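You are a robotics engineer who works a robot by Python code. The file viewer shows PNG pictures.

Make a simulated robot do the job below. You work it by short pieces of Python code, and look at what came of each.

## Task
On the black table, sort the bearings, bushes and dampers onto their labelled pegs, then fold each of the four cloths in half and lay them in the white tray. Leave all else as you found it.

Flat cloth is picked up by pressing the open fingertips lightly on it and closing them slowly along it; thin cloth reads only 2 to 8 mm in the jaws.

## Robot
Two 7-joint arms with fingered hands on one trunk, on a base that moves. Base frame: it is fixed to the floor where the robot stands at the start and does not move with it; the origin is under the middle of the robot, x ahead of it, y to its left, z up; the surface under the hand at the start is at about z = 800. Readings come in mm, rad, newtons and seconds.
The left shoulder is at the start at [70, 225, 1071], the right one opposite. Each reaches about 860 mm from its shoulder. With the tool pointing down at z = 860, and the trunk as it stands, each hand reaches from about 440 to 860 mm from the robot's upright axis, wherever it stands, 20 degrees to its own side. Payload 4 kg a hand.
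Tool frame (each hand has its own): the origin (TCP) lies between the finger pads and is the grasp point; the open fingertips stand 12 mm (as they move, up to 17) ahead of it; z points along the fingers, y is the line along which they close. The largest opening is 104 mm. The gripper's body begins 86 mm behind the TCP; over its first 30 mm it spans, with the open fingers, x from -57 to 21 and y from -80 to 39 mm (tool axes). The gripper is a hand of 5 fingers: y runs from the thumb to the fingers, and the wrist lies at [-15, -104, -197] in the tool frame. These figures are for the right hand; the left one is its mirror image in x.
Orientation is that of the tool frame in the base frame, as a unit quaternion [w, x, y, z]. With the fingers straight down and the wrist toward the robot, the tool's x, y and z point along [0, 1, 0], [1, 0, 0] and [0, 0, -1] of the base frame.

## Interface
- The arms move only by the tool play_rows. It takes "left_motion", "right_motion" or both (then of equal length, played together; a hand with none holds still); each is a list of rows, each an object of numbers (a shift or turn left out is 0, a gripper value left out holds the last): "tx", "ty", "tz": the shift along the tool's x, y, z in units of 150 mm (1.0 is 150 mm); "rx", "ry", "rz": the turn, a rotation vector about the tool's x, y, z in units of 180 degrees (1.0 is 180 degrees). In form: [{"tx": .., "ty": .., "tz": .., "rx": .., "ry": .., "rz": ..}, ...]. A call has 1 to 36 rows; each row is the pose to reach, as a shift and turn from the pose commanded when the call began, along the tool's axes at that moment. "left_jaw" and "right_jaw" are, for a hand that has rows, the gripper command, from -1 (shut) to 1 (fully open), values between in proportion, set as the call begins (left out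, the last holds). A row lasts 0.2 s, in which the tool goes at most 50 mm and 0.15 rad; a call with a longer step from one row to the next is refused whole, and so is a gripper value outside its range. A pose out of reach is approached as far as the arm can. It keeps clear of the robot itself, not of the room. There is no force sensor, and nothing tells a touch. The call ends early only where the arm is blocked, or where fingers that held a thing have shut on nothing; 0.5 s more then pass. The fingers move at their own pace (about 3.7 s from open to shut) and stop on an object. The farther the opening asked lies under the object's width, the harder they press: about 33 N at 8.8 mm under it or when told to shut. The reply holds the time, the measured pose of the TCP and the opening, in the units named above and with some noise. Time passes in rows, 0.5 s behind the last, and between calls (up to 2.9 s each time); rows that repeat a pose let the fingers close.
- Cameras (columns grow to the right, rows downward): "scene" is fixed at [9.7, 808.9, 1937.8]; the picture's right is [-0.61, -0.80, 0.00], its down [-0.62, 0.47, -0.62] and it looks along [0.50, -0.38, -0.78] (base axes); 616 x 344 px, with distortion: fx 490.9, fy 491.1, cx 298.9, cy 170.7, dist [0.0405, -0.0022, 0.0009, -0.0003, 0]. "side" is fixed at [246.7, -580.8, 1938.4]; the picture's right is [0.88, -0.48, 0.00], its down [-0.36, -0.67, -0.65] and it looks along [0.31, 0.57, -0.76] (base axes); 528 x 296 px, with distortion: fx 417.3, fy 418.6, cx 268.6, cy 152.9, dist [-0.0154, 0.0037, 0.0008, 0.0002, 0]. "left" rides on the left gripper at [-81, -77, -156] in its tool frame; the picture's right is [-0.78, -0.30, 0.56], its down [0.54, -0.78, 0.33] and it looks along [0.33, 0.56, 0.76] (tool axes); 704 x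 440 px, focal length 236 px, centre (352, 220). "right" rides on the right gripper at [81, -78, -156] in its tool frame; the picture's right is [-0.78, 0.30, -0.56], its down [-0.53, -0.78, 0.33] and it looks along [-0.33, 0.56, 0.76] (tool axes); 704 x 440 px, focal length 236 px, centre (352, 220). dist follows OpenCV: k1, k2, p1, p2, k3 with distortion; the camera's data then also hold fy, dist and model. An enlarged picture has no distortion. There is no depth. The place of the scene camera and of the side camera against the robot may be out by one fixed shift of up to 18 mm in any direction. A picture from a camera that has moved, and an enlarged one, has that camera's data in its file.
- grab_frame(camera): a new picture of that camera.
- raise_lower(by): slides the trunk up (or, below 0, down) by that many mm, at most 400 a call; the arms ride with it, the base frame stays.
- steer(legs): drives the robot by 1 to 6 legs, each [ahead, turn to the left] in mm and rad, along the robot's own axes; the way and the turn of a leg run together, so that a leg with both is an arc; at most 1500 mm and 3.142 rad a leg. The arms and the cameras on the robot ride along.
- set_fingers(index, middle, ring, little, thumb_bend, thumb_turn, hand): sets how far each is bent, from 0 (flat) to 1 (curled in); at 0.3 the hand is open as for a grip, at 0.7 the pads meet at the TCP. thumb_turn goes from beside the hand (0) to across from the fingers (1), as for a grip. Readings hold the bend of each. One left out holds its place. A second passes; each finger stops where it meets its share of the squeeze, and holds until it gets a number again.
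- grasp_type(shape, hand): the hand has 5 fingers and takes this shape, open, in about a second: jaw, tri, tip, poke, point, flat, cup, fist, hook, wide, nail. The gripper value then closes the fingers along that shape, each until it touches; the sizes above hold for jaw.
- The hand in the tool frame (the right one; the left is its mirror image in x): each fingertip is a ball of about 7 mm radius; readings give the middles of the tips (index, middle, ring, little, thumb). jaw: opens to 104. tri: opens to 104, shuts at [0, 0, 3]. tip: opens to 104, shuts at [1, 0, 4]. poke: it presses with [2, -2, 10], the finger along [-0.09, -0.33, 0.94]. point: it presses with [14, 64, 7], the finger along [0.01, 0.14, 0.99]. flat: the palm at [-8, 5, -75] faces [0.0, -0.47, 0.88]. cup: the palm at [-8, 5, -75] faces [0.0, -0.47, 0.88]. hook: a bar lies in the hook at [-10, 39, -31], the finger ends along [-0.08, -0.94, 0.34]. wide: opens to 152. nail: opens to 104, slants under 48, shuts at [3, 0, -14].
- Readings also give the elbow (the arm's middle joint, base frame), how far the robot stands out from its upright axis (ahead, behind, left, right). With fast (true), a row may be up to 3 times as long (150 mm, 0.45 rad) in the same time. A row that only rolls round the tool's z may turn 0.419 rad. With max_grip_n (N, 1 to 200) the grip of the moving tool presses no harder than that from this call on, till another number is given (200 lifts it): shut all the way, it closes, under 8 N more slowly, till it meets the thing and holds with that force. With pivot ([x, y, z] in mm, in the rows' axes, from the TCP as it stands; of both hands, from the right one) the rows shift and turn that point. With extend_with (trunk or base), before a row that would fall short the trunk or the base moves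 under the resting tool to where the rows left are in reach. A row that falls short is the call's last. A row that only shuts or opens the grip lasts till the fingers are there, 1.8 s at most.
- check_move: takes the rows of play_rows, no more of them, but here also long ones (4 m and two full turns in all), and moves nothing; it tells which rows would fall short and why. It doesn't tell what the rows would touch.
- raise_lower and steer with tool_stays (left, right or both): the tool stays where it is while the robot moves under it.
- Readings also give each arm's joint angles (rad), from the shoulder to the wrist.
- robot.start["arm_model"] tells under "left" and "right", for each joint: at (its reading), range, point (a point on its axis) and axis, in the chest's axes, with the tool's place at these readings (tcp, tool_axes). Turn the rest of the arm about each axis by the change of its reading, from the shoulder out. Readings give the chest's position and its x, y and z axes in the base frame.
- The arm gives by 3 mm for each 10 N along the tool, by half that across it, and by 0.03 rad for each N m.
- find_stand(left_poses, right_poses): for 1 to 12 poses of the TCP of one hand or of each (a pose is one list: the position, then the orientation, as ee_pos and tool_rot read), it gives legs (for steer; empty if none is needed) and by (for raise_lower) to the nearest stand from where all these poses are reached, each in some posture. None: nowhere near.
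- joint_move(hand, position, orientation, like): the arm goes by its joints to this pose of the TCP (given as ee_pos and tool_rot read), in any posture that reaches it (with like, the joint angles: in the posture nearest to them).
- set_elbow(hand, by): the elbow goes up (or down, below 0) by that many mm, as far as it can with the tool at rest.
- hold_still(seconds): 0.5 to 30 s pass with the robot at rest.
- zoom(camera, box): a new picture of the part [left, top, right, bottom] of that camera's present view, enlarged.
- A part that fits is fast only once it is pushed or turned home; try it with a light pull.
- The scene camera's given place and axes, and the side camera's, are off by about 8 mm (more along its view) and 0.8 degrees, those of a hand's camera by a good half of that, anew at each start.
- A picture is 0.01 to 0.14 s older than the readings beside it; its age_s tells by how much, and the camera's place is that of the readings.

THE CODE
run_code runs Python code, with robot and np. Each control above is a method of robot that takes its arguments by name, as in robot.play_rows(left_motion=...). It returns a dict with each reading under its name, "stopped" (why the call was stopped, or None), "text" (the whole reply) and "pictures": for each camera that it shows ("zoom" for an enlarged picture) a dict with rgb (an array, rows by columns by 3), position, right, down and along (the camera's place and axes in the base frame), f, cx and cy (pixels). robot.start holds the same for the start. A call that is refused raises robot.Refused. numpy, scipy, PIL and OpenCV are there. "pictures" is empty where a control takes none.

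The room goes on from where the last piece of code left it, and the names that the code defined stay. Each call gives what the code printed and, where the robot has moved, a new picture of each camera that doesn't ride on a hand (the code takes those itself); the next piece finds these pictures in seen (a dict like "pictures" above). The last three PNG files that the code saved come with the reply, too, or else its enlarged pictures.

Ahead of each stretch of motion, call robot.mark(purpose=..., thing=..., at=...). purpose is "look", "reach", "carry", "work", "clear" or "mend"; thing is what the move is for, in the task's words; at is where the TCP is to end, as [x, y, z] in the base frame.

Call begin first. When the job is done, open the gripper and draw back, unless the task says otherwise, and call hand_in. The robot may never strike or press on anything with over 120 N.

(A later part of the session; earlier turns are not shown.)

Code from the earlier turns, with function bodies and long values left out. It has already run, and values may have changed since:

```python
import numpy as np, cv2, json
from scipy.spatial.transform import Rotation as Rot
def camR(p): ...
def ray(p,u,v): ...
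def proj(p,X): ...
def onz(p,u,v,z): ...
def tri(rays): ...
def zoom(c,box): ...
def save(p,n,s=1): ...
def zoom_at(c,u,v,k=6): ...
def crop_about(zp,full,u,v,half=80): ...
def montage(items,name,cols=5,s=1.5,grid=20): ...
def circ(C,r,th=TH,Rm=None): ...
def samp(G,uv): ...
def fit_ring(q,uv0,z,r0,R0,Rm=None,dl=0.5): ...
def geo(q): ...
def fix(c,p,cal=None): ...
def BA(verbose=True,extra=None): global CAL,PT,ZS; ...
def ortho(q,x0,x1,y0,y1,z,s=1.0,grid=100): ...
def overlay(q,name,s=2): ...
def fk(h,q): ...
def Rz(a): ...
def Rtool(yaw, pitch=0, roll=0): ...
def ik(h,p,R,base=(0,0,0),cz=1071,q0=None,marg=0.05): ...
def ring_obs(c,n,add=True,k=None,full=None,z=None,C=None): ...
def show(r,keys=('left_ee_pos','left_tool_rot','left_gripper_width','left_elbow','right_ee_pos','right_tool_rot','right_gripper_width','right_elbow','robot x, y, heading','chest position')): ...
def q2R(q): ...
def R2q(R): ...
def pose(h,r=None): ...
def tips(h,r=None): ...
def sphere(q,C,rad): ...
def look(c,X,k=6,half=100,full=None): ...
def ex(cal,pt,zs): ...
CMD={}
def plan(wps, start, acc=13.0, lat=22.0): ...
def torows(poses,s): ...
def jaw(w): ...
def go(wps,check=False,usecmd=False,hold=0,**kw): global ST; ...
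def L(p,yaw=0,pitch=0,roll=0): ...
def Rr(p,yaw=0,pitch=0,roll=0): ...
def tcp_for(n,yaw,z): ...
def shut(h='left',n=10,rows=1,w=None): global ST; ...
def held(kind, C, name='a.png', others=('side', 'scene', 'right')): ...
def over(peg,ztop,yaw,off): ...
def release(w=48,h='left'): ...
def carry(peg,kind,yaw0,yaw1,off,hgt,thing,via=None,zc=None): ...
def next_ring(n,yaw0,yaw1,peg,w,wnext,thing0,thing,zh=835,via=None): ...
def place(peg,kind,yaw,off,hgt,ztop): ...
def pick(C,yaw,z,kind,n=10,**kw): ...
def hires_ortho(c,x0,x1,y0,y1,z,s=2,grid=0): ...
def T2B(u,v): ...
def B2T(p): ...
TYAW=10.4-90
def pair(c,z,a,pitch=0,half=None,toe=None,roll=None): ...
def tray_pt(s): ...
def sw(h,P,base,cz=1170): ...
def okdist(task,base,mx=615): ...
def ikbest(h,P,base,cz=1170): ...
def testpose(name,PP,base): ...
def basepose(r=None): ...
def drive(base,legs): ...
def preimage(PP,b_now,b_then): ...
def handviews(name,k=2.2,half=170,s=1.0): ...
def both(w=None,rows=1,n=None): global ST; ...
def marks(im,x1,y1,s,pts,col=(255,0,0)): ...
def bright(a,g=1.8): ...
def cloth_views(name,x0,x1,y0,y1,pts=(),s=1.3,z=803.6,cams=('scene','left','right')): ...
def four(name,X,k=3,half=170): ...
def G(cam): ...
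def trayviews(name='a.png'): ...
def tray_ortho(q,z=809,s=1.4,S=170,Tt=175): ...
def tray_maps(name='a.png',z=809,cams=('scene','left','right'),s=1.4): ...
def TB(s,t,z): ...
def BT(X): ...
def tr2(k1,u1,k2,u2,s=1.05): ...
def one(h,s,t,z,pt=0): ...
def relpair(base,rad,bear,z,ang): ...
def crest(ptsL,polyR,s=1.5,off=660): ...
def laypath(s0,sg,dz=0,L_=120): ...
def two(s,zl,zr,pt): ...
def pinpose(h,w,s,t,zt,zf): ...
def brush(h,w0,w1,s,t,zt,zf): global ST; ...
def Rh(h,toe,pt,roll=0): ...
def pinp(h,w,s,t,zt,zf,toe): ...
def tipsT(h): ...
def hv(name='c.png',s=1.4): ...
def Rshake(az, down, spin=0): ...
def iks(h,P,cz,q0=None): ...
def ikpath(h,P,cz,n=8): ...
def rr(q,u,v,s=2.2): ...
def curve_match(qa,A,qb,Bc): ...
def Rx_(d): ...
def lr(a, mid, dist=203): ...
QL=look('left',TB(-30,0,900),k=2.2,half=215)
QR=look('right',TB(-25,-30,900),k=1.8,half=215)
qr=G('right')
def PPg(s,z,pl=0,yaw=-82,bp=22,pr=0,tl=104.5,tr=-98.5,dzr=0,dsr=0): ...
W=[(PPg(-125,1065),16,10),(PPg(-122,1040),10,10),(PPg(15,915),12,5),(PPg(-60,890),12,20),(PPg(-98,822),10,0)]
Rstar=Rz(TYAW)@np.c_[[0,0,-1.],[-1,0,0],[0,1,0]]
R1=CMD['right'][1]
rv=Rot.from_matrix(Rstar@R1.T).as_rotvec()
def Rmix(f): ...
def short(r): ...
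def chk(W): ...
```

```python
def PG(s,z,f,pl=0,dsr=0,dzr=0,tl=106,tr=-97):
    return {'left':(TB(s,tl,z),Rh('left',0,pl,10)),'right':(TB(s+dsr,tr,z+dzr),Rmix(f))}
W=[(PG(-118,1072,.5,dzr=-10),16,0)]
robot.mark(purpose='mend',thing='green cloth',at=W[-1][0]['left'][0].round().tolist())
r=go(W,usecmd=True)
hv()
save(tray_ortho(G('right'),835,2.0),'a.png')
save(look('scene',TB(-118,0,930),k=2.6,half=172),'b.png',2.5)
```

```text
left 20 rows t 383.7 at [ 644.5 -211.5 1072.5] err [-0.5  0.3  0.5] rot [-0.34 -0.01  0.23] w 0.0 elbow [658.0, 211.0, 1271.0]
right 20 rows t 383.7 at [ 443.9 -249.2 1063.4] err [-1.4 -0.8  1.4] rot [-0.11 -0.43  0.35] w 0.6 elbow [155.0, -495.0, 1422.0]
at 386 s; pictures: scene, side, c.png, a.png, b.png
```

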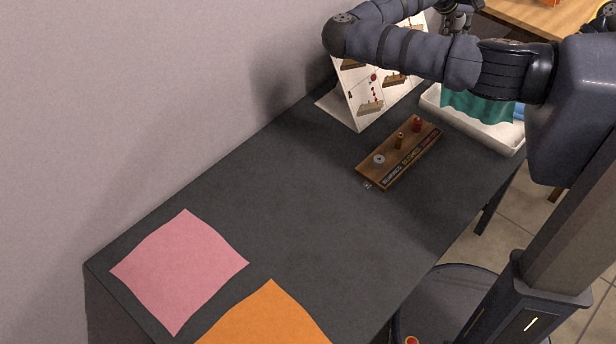

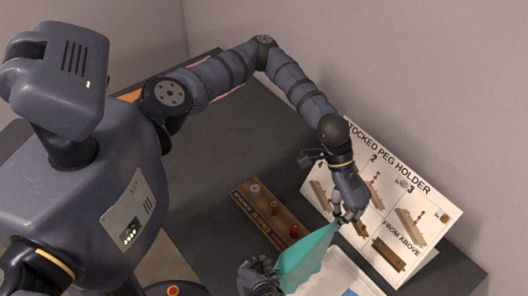

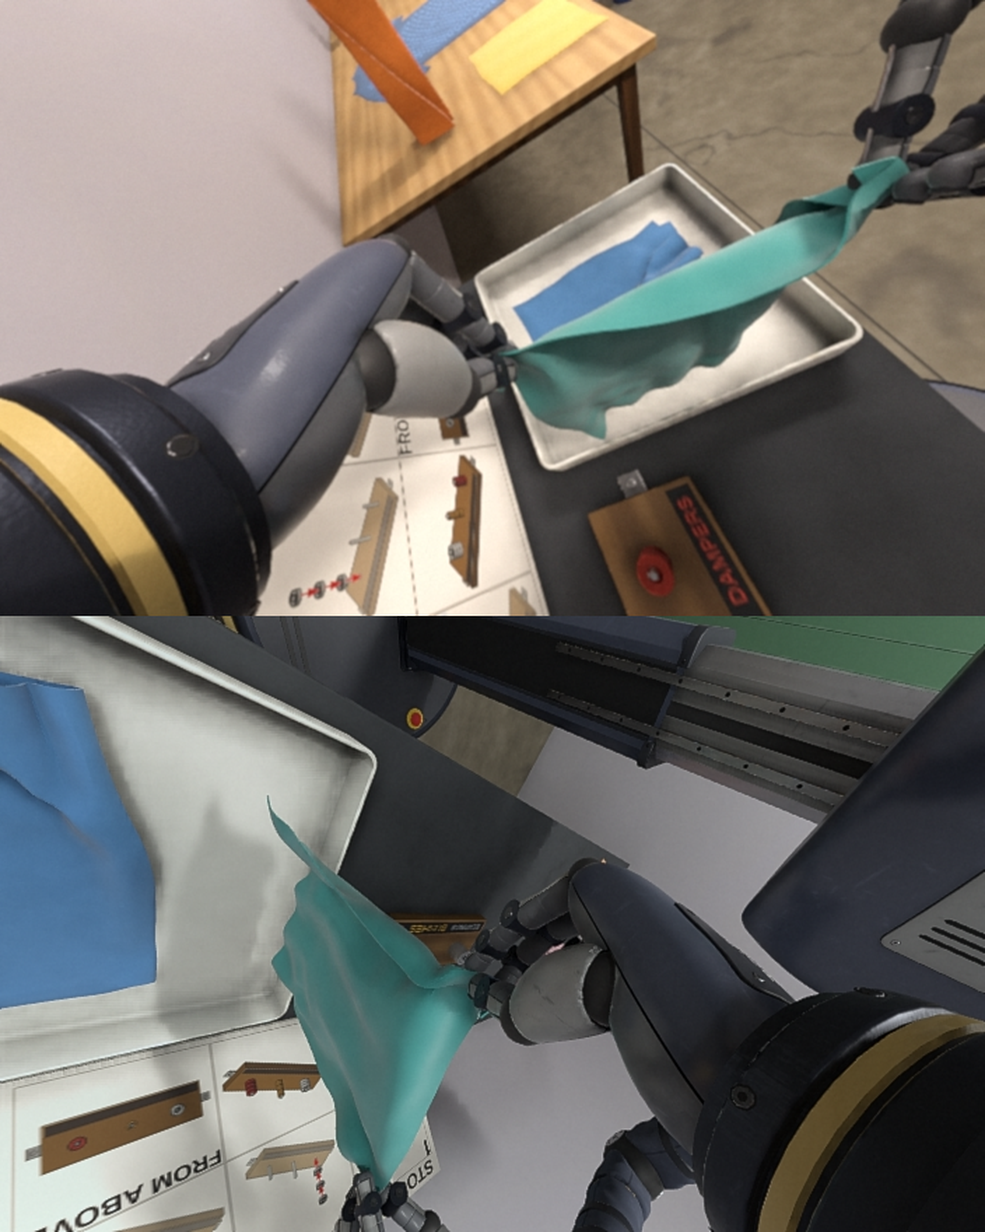

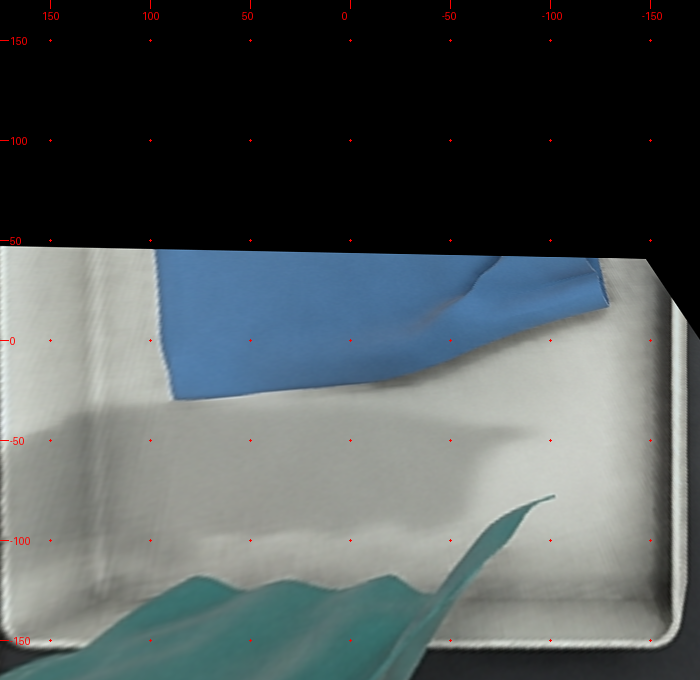

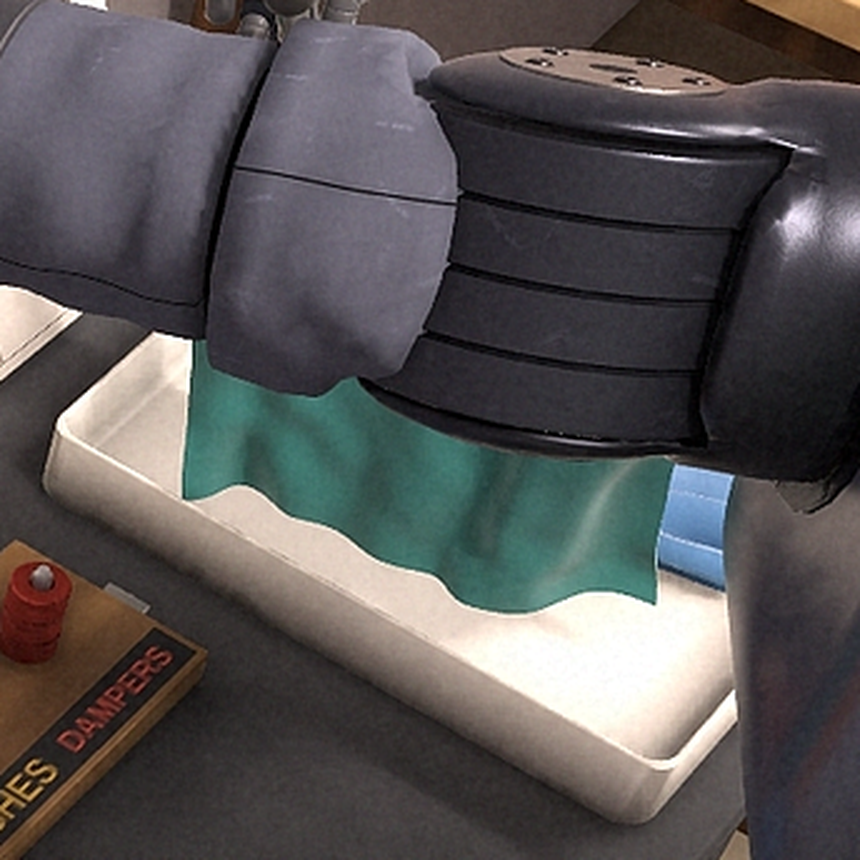

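```python
QS=look('scene',TB(-118,0,930),k=2.6,half=172); ql=G('left'); qr=G('right')
print('LL',[np.round(x,1) for x in (BT(tri([rr(QS,184,498,2.5),rr(ql,603,437,1.4)])[0]),tri([rr(QS,184,498,2.5),rr(ql,603,437,1.4)])[1])])
print('TL',[np.round(x,1) for x in (BT(tri([rr(QS,657,604,2.5),rr(qr,268,797-616,1.4)])[0]),tri([rr(QS,657,604,2.5),rr(qr,268,797-616,1.4)])[1])])
for uv in((240,487),(320,520),(375,558),(440,578),(510,614),(600,592)):
    o,d=rr(QS,*uv,2.5); print(uv,[BT(o+d*(z-o[2])/d[2]).round() for z in(835,845)])
W=[(PG(-114,1045,.5,dzr=-10),10,10),(PG(-50,978,.5,dzr=-10),11,10),(PG(18,920,.4,dzr=-10),11,5),(PG(-45,893,.25,dsr=6,dzr=-8),12,25),(PG(-96,822,.05,dsr=12),10,0)]
print(chk(W))
```

```text
LL [array([-143.1,   83.8,  885.3]), array([4.5, 4.5])]
TL [array([ -57.4, -115.6,  886. ]), array([0.4, 0.4])]
(240, 487) [array([-64.,  83., 835.]), array([-75.,  79., 845.])]
(320, 520) [array([-58.,  42., 835.]), array([-69.,  39., 845.])]
(375, 558) [array([-63.,   9., 835.]), array([-74.,   6., 845.])]
(440, 578) [array([-54., -21., 835.]), array([-65., -23., 845.])]
(510, 614) [array([-53., -57., 835.]), array([-64., -60., 845.])]
(600, 592) [array([-11., -82., 835.]), array([-22., -84., 845.])]
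(39, 'right hand would fall short: row 16, 17, 18, 19, 20 (row 16: joint 3, 7 at its end (1 is at the shoulder); short by 8.0 mm and 0.035 rad; another posture of the arm reaches the last pose; with extend_with the robot looks for a place from which the rows are in ')
at 386 s; pictures: scene, side, 1375_zoom.png
```

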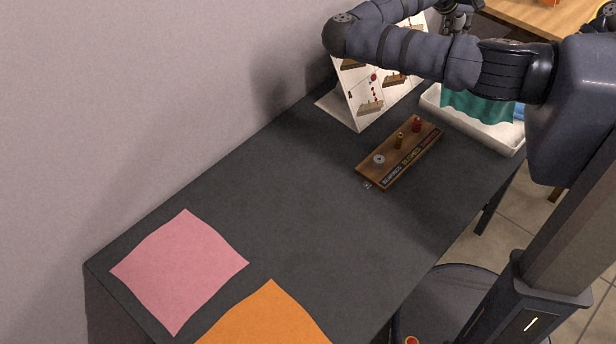

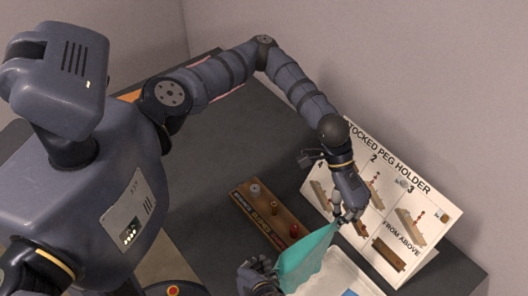

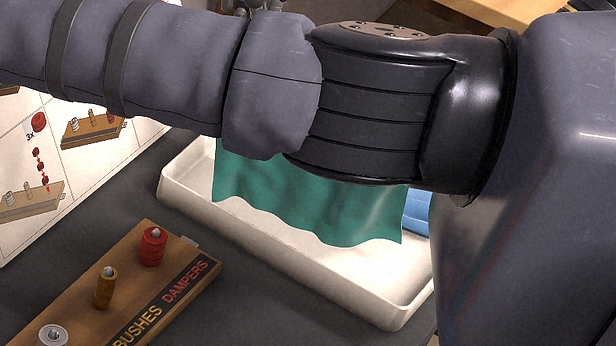

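```python
QL=look('left',TB(-118,20,900),k=2.4,half=215); QR=look('right',TB(-110,-10,900),k=2.2,half=215); QS=look('scene',TB(-110,0,880),k=5,half=172)
save(bright(QL['rgb'],1.3),'a.png',2.2); save(bright(QR['rgb'],1.3),'b.png',2.2); save(QS,'c.png',2.8)
print(BT(QL['position']),BT(QR['position']))
```

```text
[-196.81094931   53.30384817 1239.9       ] [  36.36903843 -192.93494511 1129.9       ]
at 386 s; pictures: a.png, b.png, c.png
```

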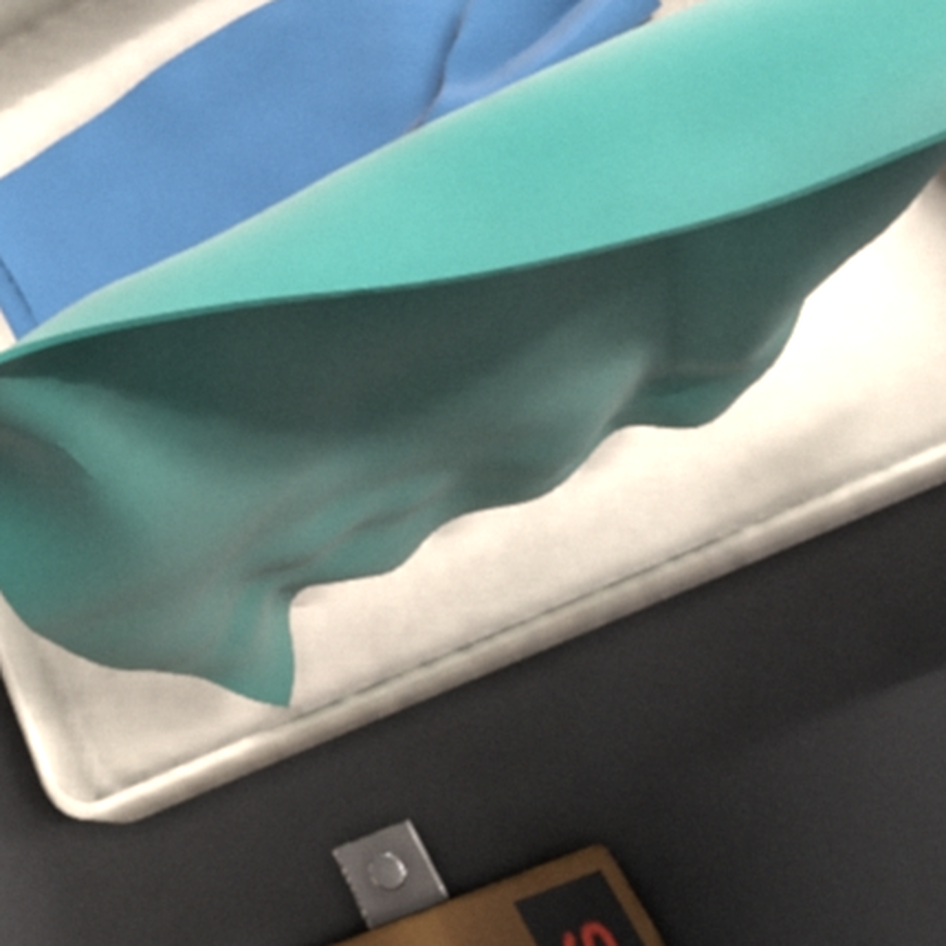

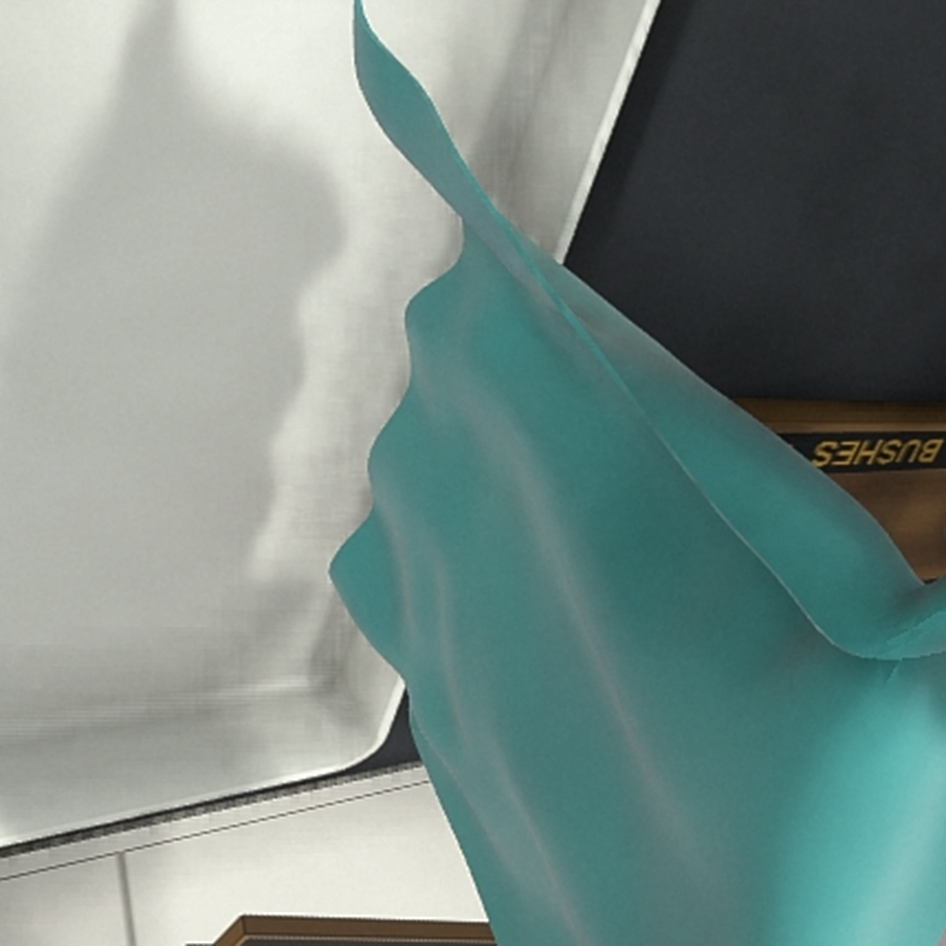

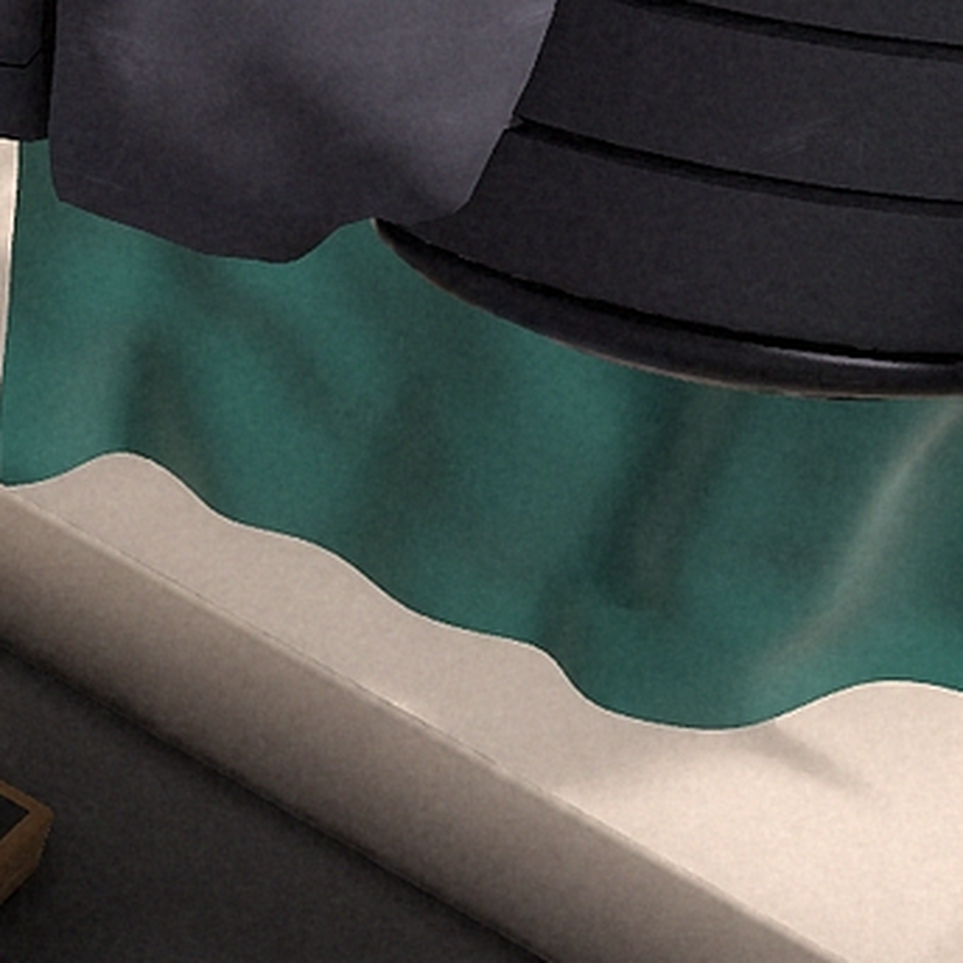

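```python
def cm(qa,A,sa,qb,Bc,sb):
    Bc=np.array(Bc,float); Bs=np.vstack([np.linspace(Bc[i],Bc[i+1],30) for i in range(len(Bc)-1)])
    for a in A:
        o=[tri([rr(qa,*a,sa),rr(qb,*b_,sb)]) for b_ in Bs]; e=np.array([x[1][0] for x in o])
        ks=[k for k in range(1,len(e)-1) if e[k]<=e[k-1] and e[k]<e[k+1] and e[k]<0.6] or [int(e.argmin())]
        print(a,[(Bs[k].round().tolist(),BT(o[k][0]).round().tolist(),round(e[k],1)) for k in ks])
hemR=[(415,730),(405,678),(365,640),(330,572),(350,540),(372,510),(368,465),(390,420),(410,380),(405,315),(430,285),(462,258),(465,220),(400,150),(357,80),(355,0)]
cm(QS,[(3,486),(120,452),(235,522),(310,540),(430,620),(540,648),(610,712),(720,729),(880,682)],2.8,QR,hemR,2.2)
print()
cm(QL,[(290,705),(295,595),(390,570),(450,520),(545,493),(630,426),(700,426)],2.2,QR,hemR,2.2)
qs=[look('side',TB(-118,0,1050),k=3,half=145)]; save(qs[0],'a.png',3)
save(look('left',TB(-118,-80,1055),k=2.2,half=215),'b.png',2.0)
save(look('right',TB(-118,100,1060),k=3,half=215),'c.png',2.0)
```

```text
(3, 486) [([377.0, 652.0], [-121.0, 86.0, 863.0], np.float64(0.0))]
(120, 452) [([369.0, 644.0], [-109.0, 68.0, 878.0], np.float64(0.0)), ([365.0, 640.0], [-109.0, 68.0, 877.0], np.float64(0.4))]
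(235, 522) [([342.0, 552.0], [-100.0, 41.0, 867.0], np.float64(0.1))]
(310, 540) [([367.0, 516.0], [-100.0, 24.0, 873.0], np.float64(0.1))]
(430, 620) [([392.0, 416.0], [-100.0, -6.0, 869.0], np.float64(0.1))]
(540, 648) [([408.0, 351.0], [-97.0, -29.0, 874.0], np.float64(0.1))]
(610, 712) [([440.0, 277.0], [-100.0, -49.0, 870.0], np.float64(0.0))]
(720, 729) [([456.0, 210.0], [-96.0, -71.0, 877.0], np.float64(0.0))]
(880, 682) [([388.0, 131.0], [-72.0, -91.0, 888.0], np.float64(0.0))]

(290, 705) [([361.0, 526.0], [-137.0, 88.0, 803.0], np.float64(0.0))]
(295, 595) [([339.0, 558.0], [-115.0, 69.0, 838.0], np.float64(0.0))]
(390, 570) [([369.0, 476.0], [-118.0, 41.0, 834.0], np.float64(0.0))]
(450, 520) [([382.0, 436.0], [-113.0, 20.0, 842.0], np.float64(0.0))]
(545, 493) [([407.0, 344.0], [-116.0, -7.0, 836.0], np.float64(0.1))]
(630, 426) [([431.0, 284.0], [-111.0, -34.0, 847.0], np.float64(0.1))]
(700, 426) [([465.0, 225.0], [-117.0, -50.0, 842.0], np.float64(0.1)), ([449.0, 203.0], [-115.0, -52.0, 834.0], np.float64(0.0)), ([357.0, 72.0], [-106.0, -65.0, 786.0], np.float64(0.0))]
at 386 s; pictures: a.png, b.png, c.png
```

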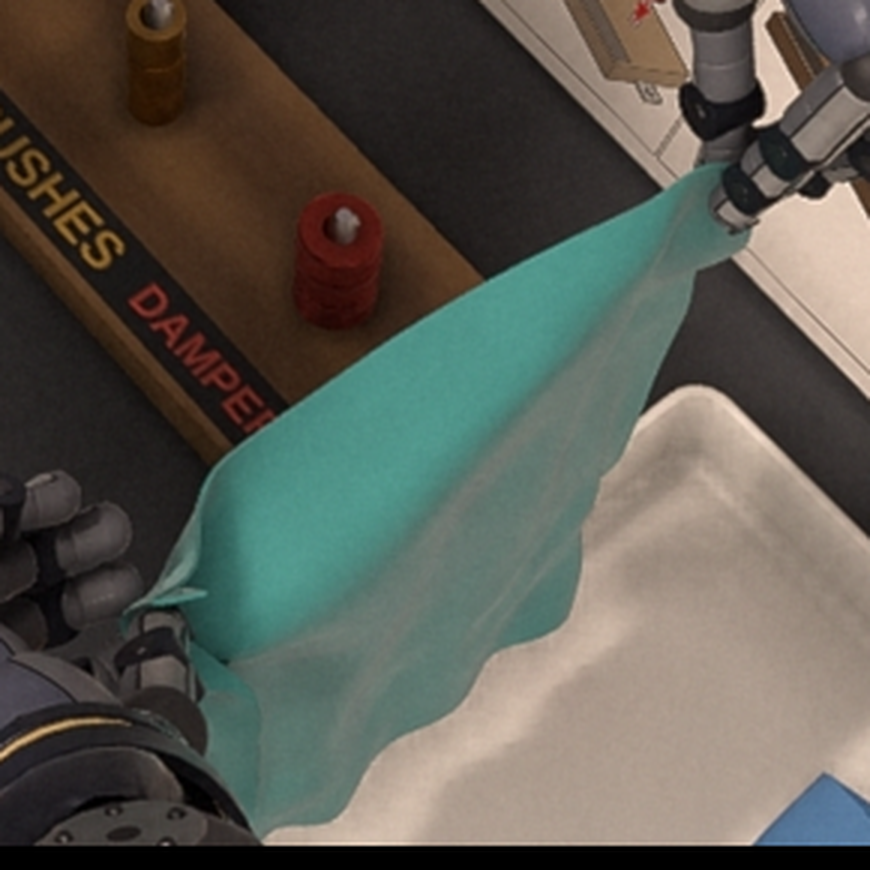

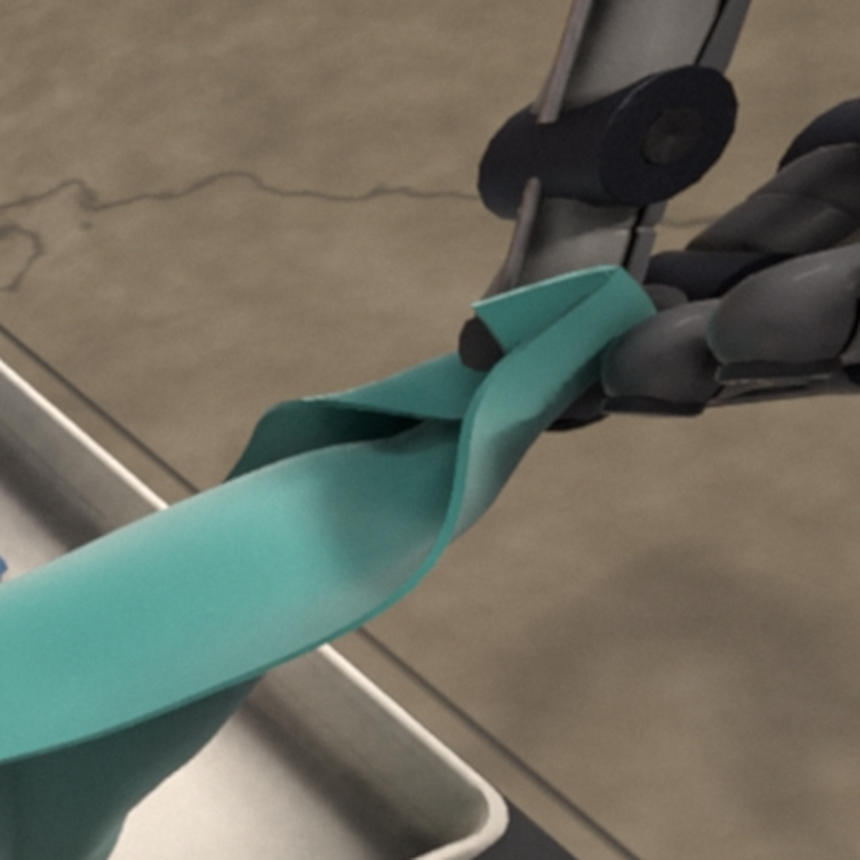

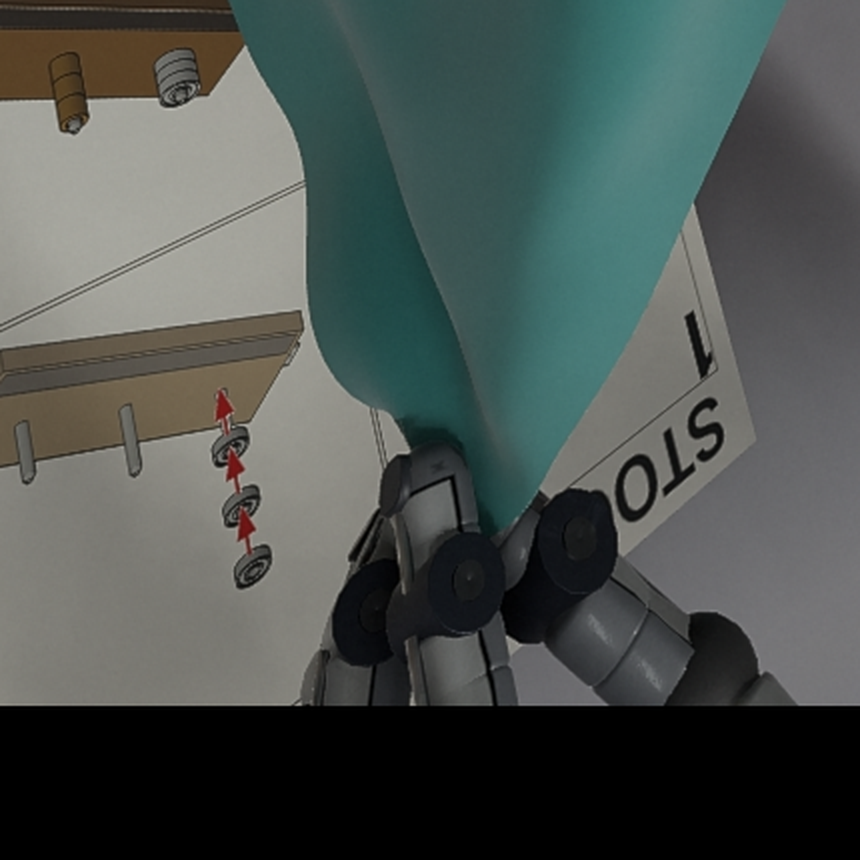

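```python
def PG(s,z,f,dy=0,pl=0,dsr=0,dzr=0,tl=106,tr=-97):
    return {'left':(TB(s,tl,z),Rh('left',0,pl,10)),'right':(TB(s+dsr,tr,z+dzr),Rz(dy)@Rmix(f))}
for dy in(8,14,20):
    W1=[(PG(-116,1040,.5,dzr=-12),10,8),(PG(-85,1022,.5,dzr=-12),10,10),(PG(-40,975,.45,dy*.5,dzr=-12),11,10),(PG(14,922,.35,dy,dzr=-12),11,5)]
    W2=[(PG(-45,893,.22,dy,dsr=6,dzr=-8),12,25),(PG(-96,822,.1,dy,dsr=12),10,0)]
    print(dy,chk(W1+W2))
```

```text
8 (36, 'right hand would fall short: row 33, 34, 35, 36 (row 33: joint 3, 7 at its end (1 is at the shoulder); short by 10.0 mm and 0.035 rad; another posture of the arm reaches the last pose; with extend_with the robot looks for a place from which the rows are in rea')
14 (36, 'right hand would fall short: row 35, 36 (row 35: joint 3, 7 at its end (1 is at the shoulder); short by 10.0 mm and 0.035 rad; another posture of the arm reaches the last pose; with extend_with the robot looks for a place from which the rows are in reach)')
20 (38, 'every row is in reach')
at 386 s; pictures: scene, side
```

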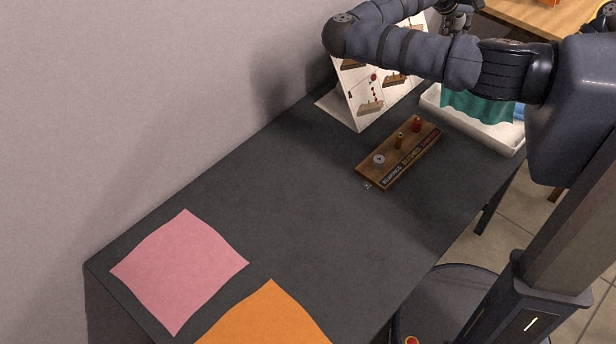

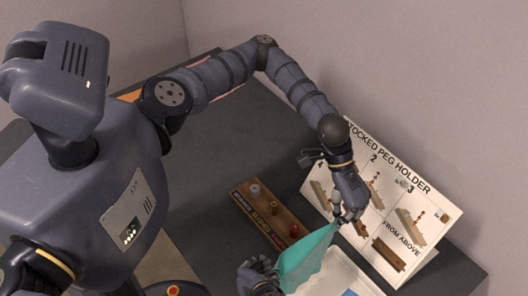

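```python
W1=[(PG(-116,1040,.5,dzr=-12),10,8),(PG(-85,1022,.5,dzr=-12),10,10),(PG(-40,978,.45,8,dzr=-12),11,0)]
robot.mark(purpose='work',thing='green cloth',at=W1[-1][0]['left'][0].round().tolist())
r=go(W1,usecmd=True)
hv()
tray_maps('a.png',z=807,s=1.5,cams=('scene','left'))
save(look('scene',TB(-90,0,830),k=4,half=172),'b.png',2.5)
```

```text
left 14 rows t 389.1 at [ 658.8 -288.4  978.8] err [-0.2  0.1  0.8] rot [ 0.02 -0.2   0.2 ] w 0.0 elbow [669.0, 129.0, 1221.0]
right 14 rows t 389.1 at [ 458.2 -326.5  966.8] err [-1.2 -1.3  0.8] rot [-0.14 -0.14  0.14] w 0.3 elbow [164.9, -508.0, 1324.0]
at 390 s; pictures: scene, side, c.png, a.png, b.png
```

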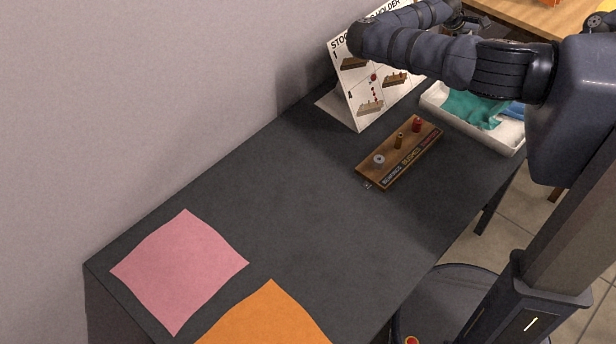

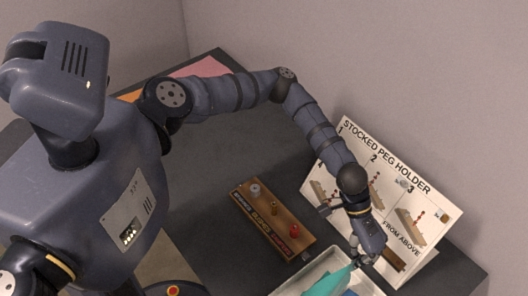

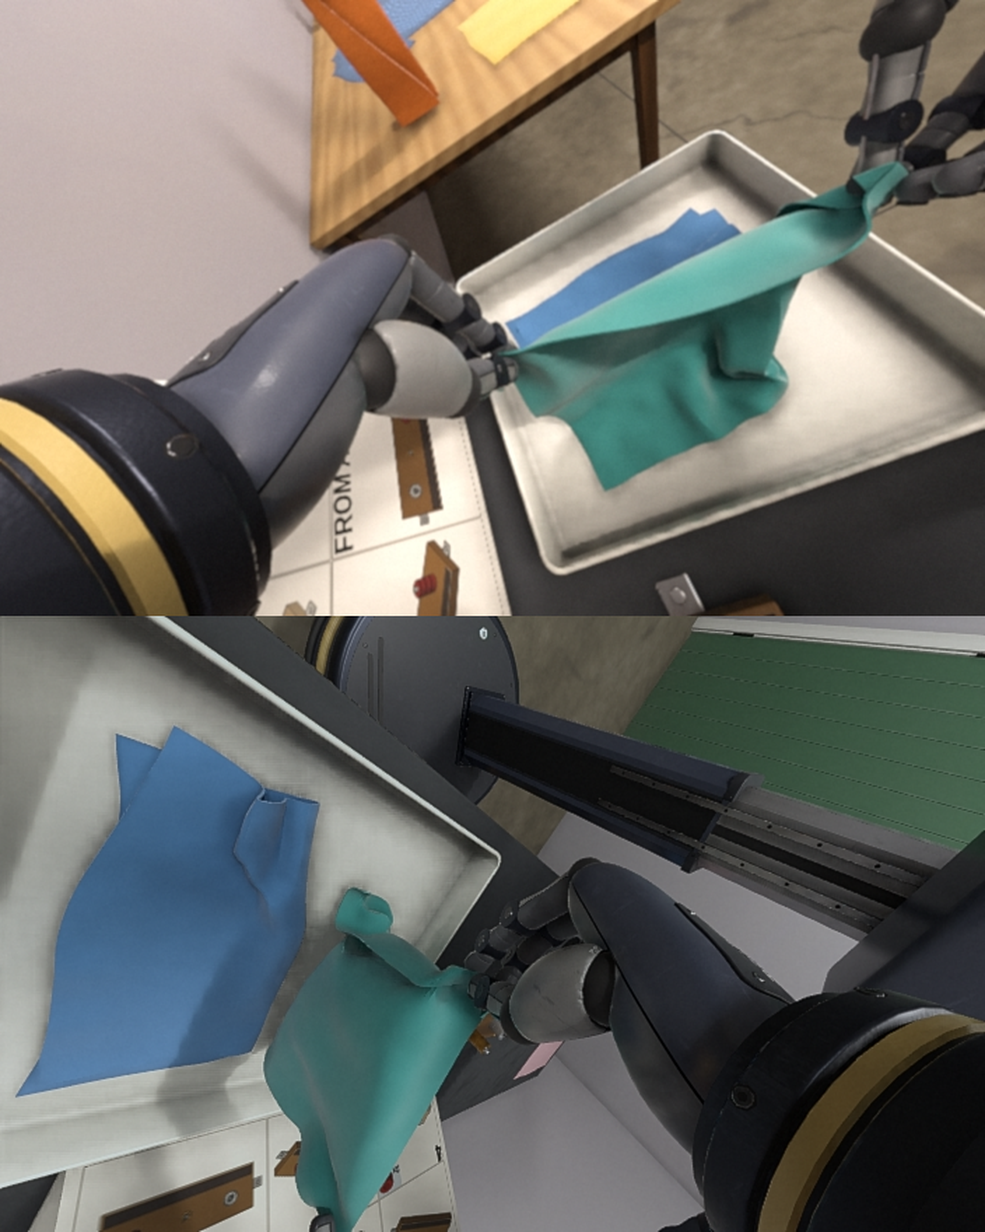

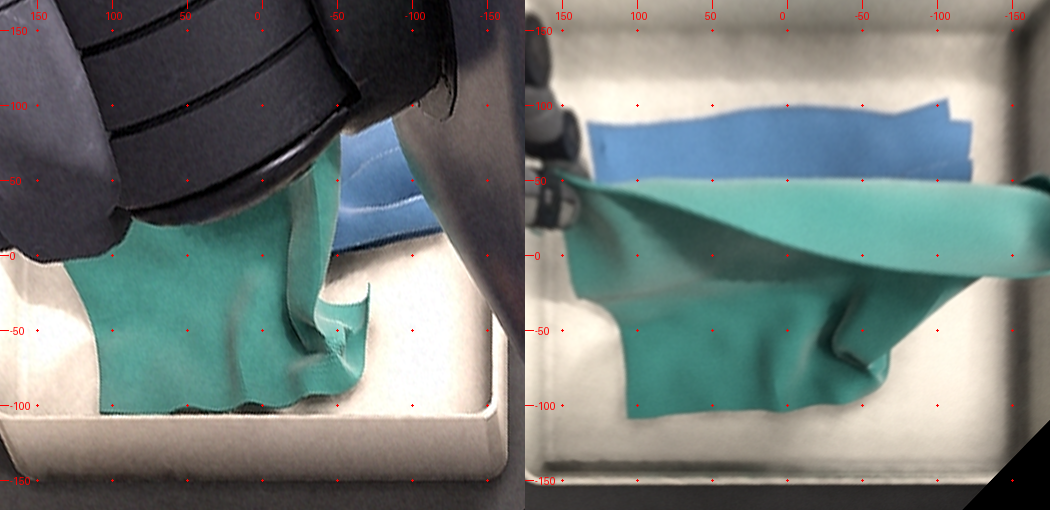

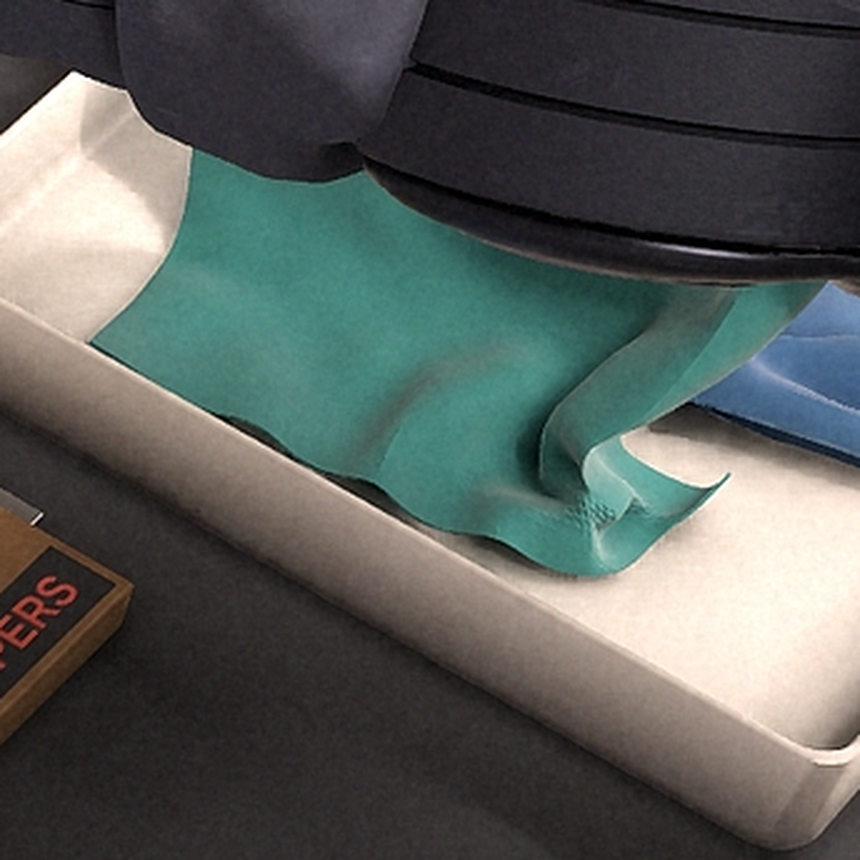

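```python
for f in(.65,.75,.85):
    W=[(PG(-90,1035,.55,dzr=-8),16,20),(PG(-122,1075,f,dzr=-8),16,0)]
    Wn=[(PG(-118,1038,f,dzr=-10),10,8),(PG(-85,1020,f,dzr=-10),10,10),(PG(-40,978,f-.15,8,dzr=-12),11,10),(PG(14,922,.35,20,dzr=-12),11,5)]
    print(f,chk(W),chk(W+Wn))
```

```text
0.65 (11, 'every row is in reach') (41, 'every row is in reach')
0.75 (14, 'every row is in reach') (50, 'every row is in reach')
0.85 (18, 'every row is in reach') (58, 'every row is in reach')
at 390 s; pictures: scene, side
```

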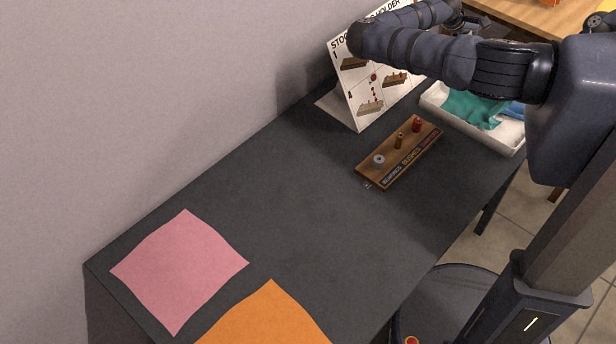

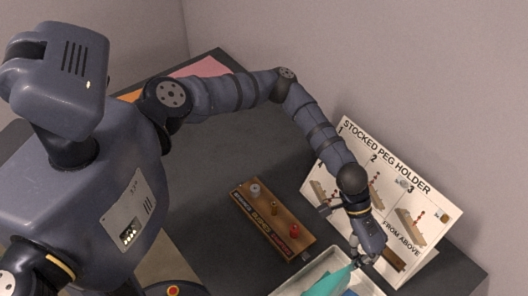

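```python
W=[(PG(-90,1035,.58,dzr=-8),18,20),(PG(-122,1072,.8,dzr=-8),20,0)]
robot.mark(purpose='mend',thing='green cloth',at=W[-1][0]['left'][0].round().tolist())
r=go(W,usecmd=True)
hv()
save(tray_ortho(G('right'),840,2.0),'a.png')
save(look('scene',TB(-110,0,880),k=4,half=172),'b.png',2.5)
```

```text
left 14 rows t 392.9 at [ 643.7 -207.6 1072.9] err [-0.5  0.3  0.9] rot [ 0.02 -0.2   0.2 ] w 0.0 elbow [657.0, 214.0, 1274.0]
right 14 rows t 392.9 at [ 443.1 -245.7 1065.2] err [-1.5 -1.2  1.2] rot [ 0.04 -0.14  0.31] w 0.3 elbow [47.0, -536.0, 1257.0]
at 393 s; pictures: scene, side, c.png, a.png, b.png
```

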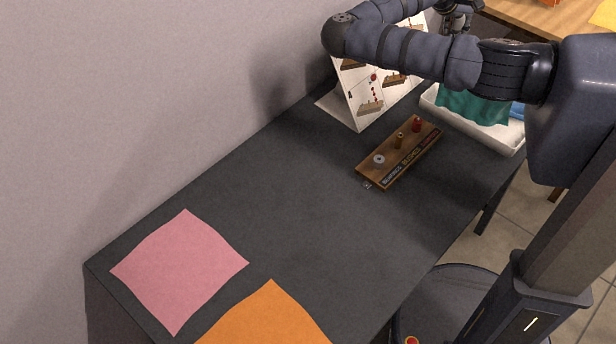

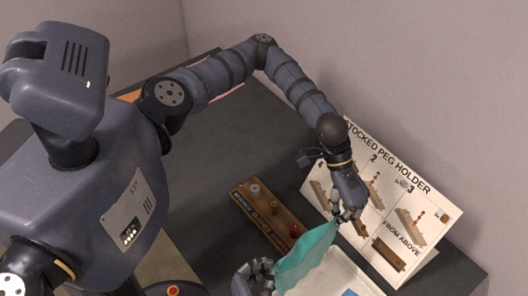

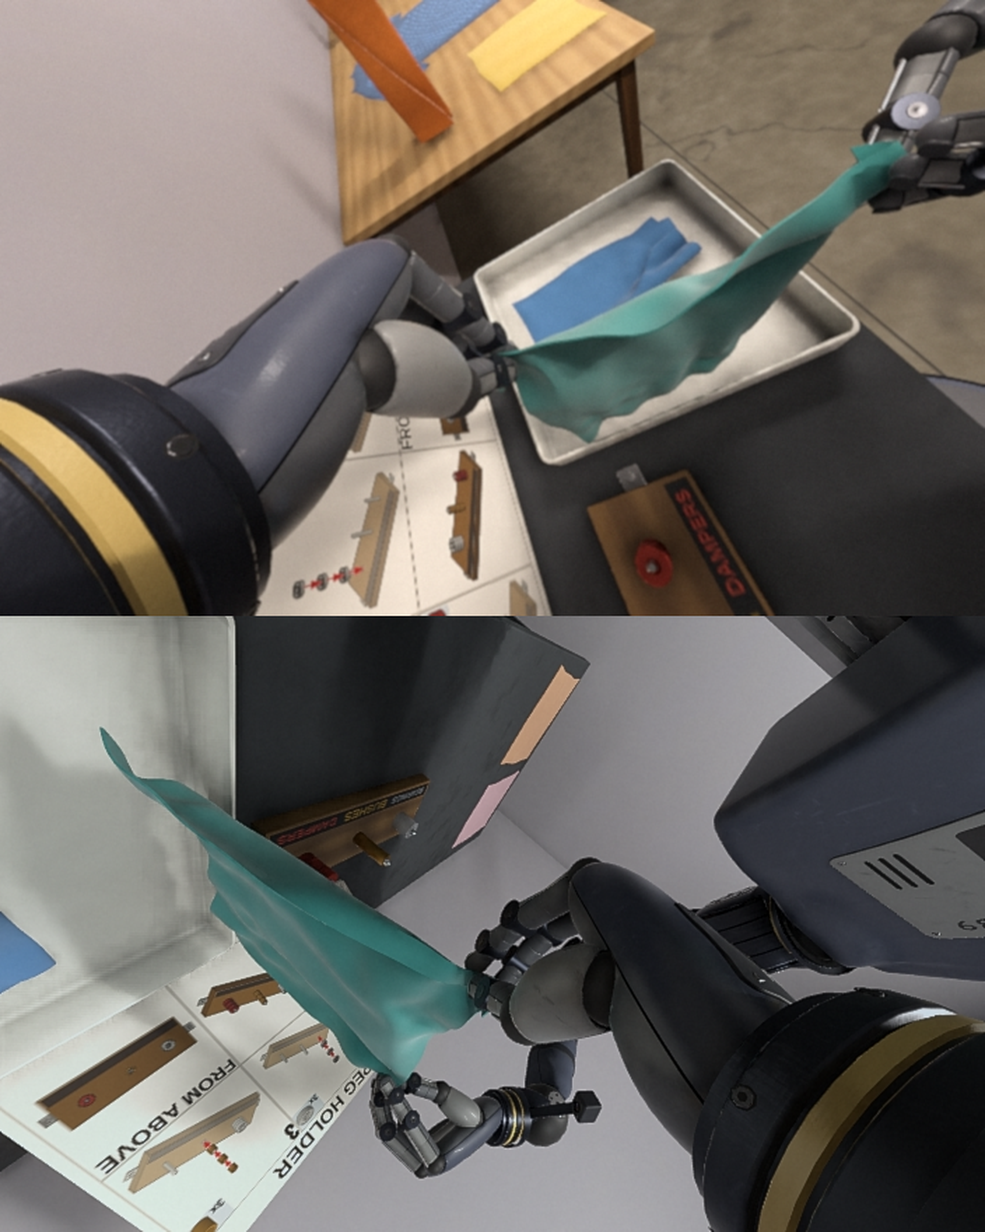

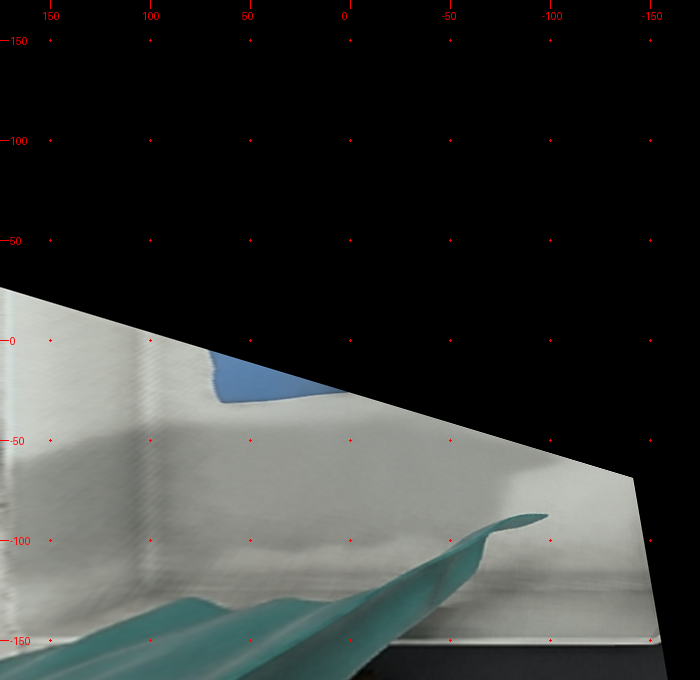

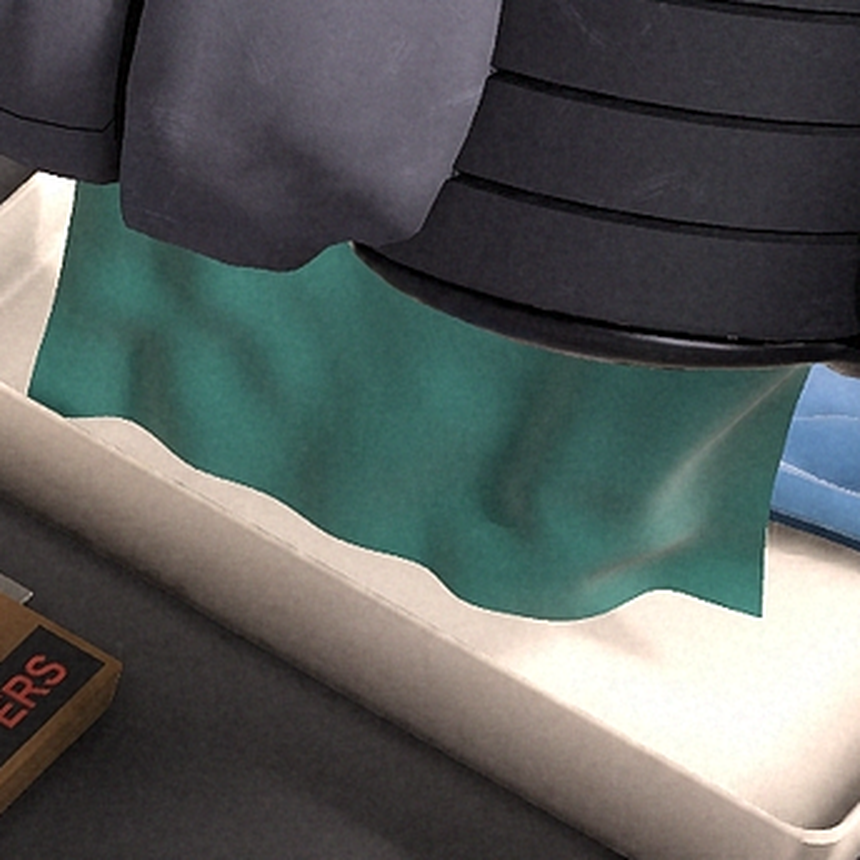

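```python
Wa=[(PG(-135,1100,.8,dzr=-8),14,15),(PG(-208,1098,.8,dzr=-8),16,15),(PG(-212,1062,.8,dzr=-10),12,15),(PG(-130,1035,.75,dzr=-10),14,20),(PG(-50,995,.6,6,dzr=-10),14,0)]
Wb=[(PG(20,935,.45,18,dzr=-10),13,20),(PG(62,900,.35,22,dzr=-8),10,0)]
print(chk(Wa),chk(Wa+Wb))
if 'every' in chk(Wa)[1]:
    robot.mark(purpose='work',thing='green cloth',at=Wa[-1][0]['left'][0].round().tolist())
    r=go(Wa,usecmd=True)
    hv()
    save(look('scene',TB(-110,0,860),k=4,half=172),'b.png',2.5)
```

```text
(24, 'every row is in reach') (41, 'every row is in reach')
left 24 rows t 398.6 at [ 656.6 -278.6  995.7] err [-0.6  0.1  0.7] rot [ 0.03 -0.32  0.2 ] w 0.0 elbow [669.0, 141.0, 1229.0]
right 24 rows t 398.6 at [ 456.6 -315.9  985.9] err [-1.  -0.6  0.9] rot [-0.12 -0.04  0.24] w 0.3 elbow [116.0, -526.0, 1285.0]
at 402 s; pictures: scene, side, c.png, b.png
```

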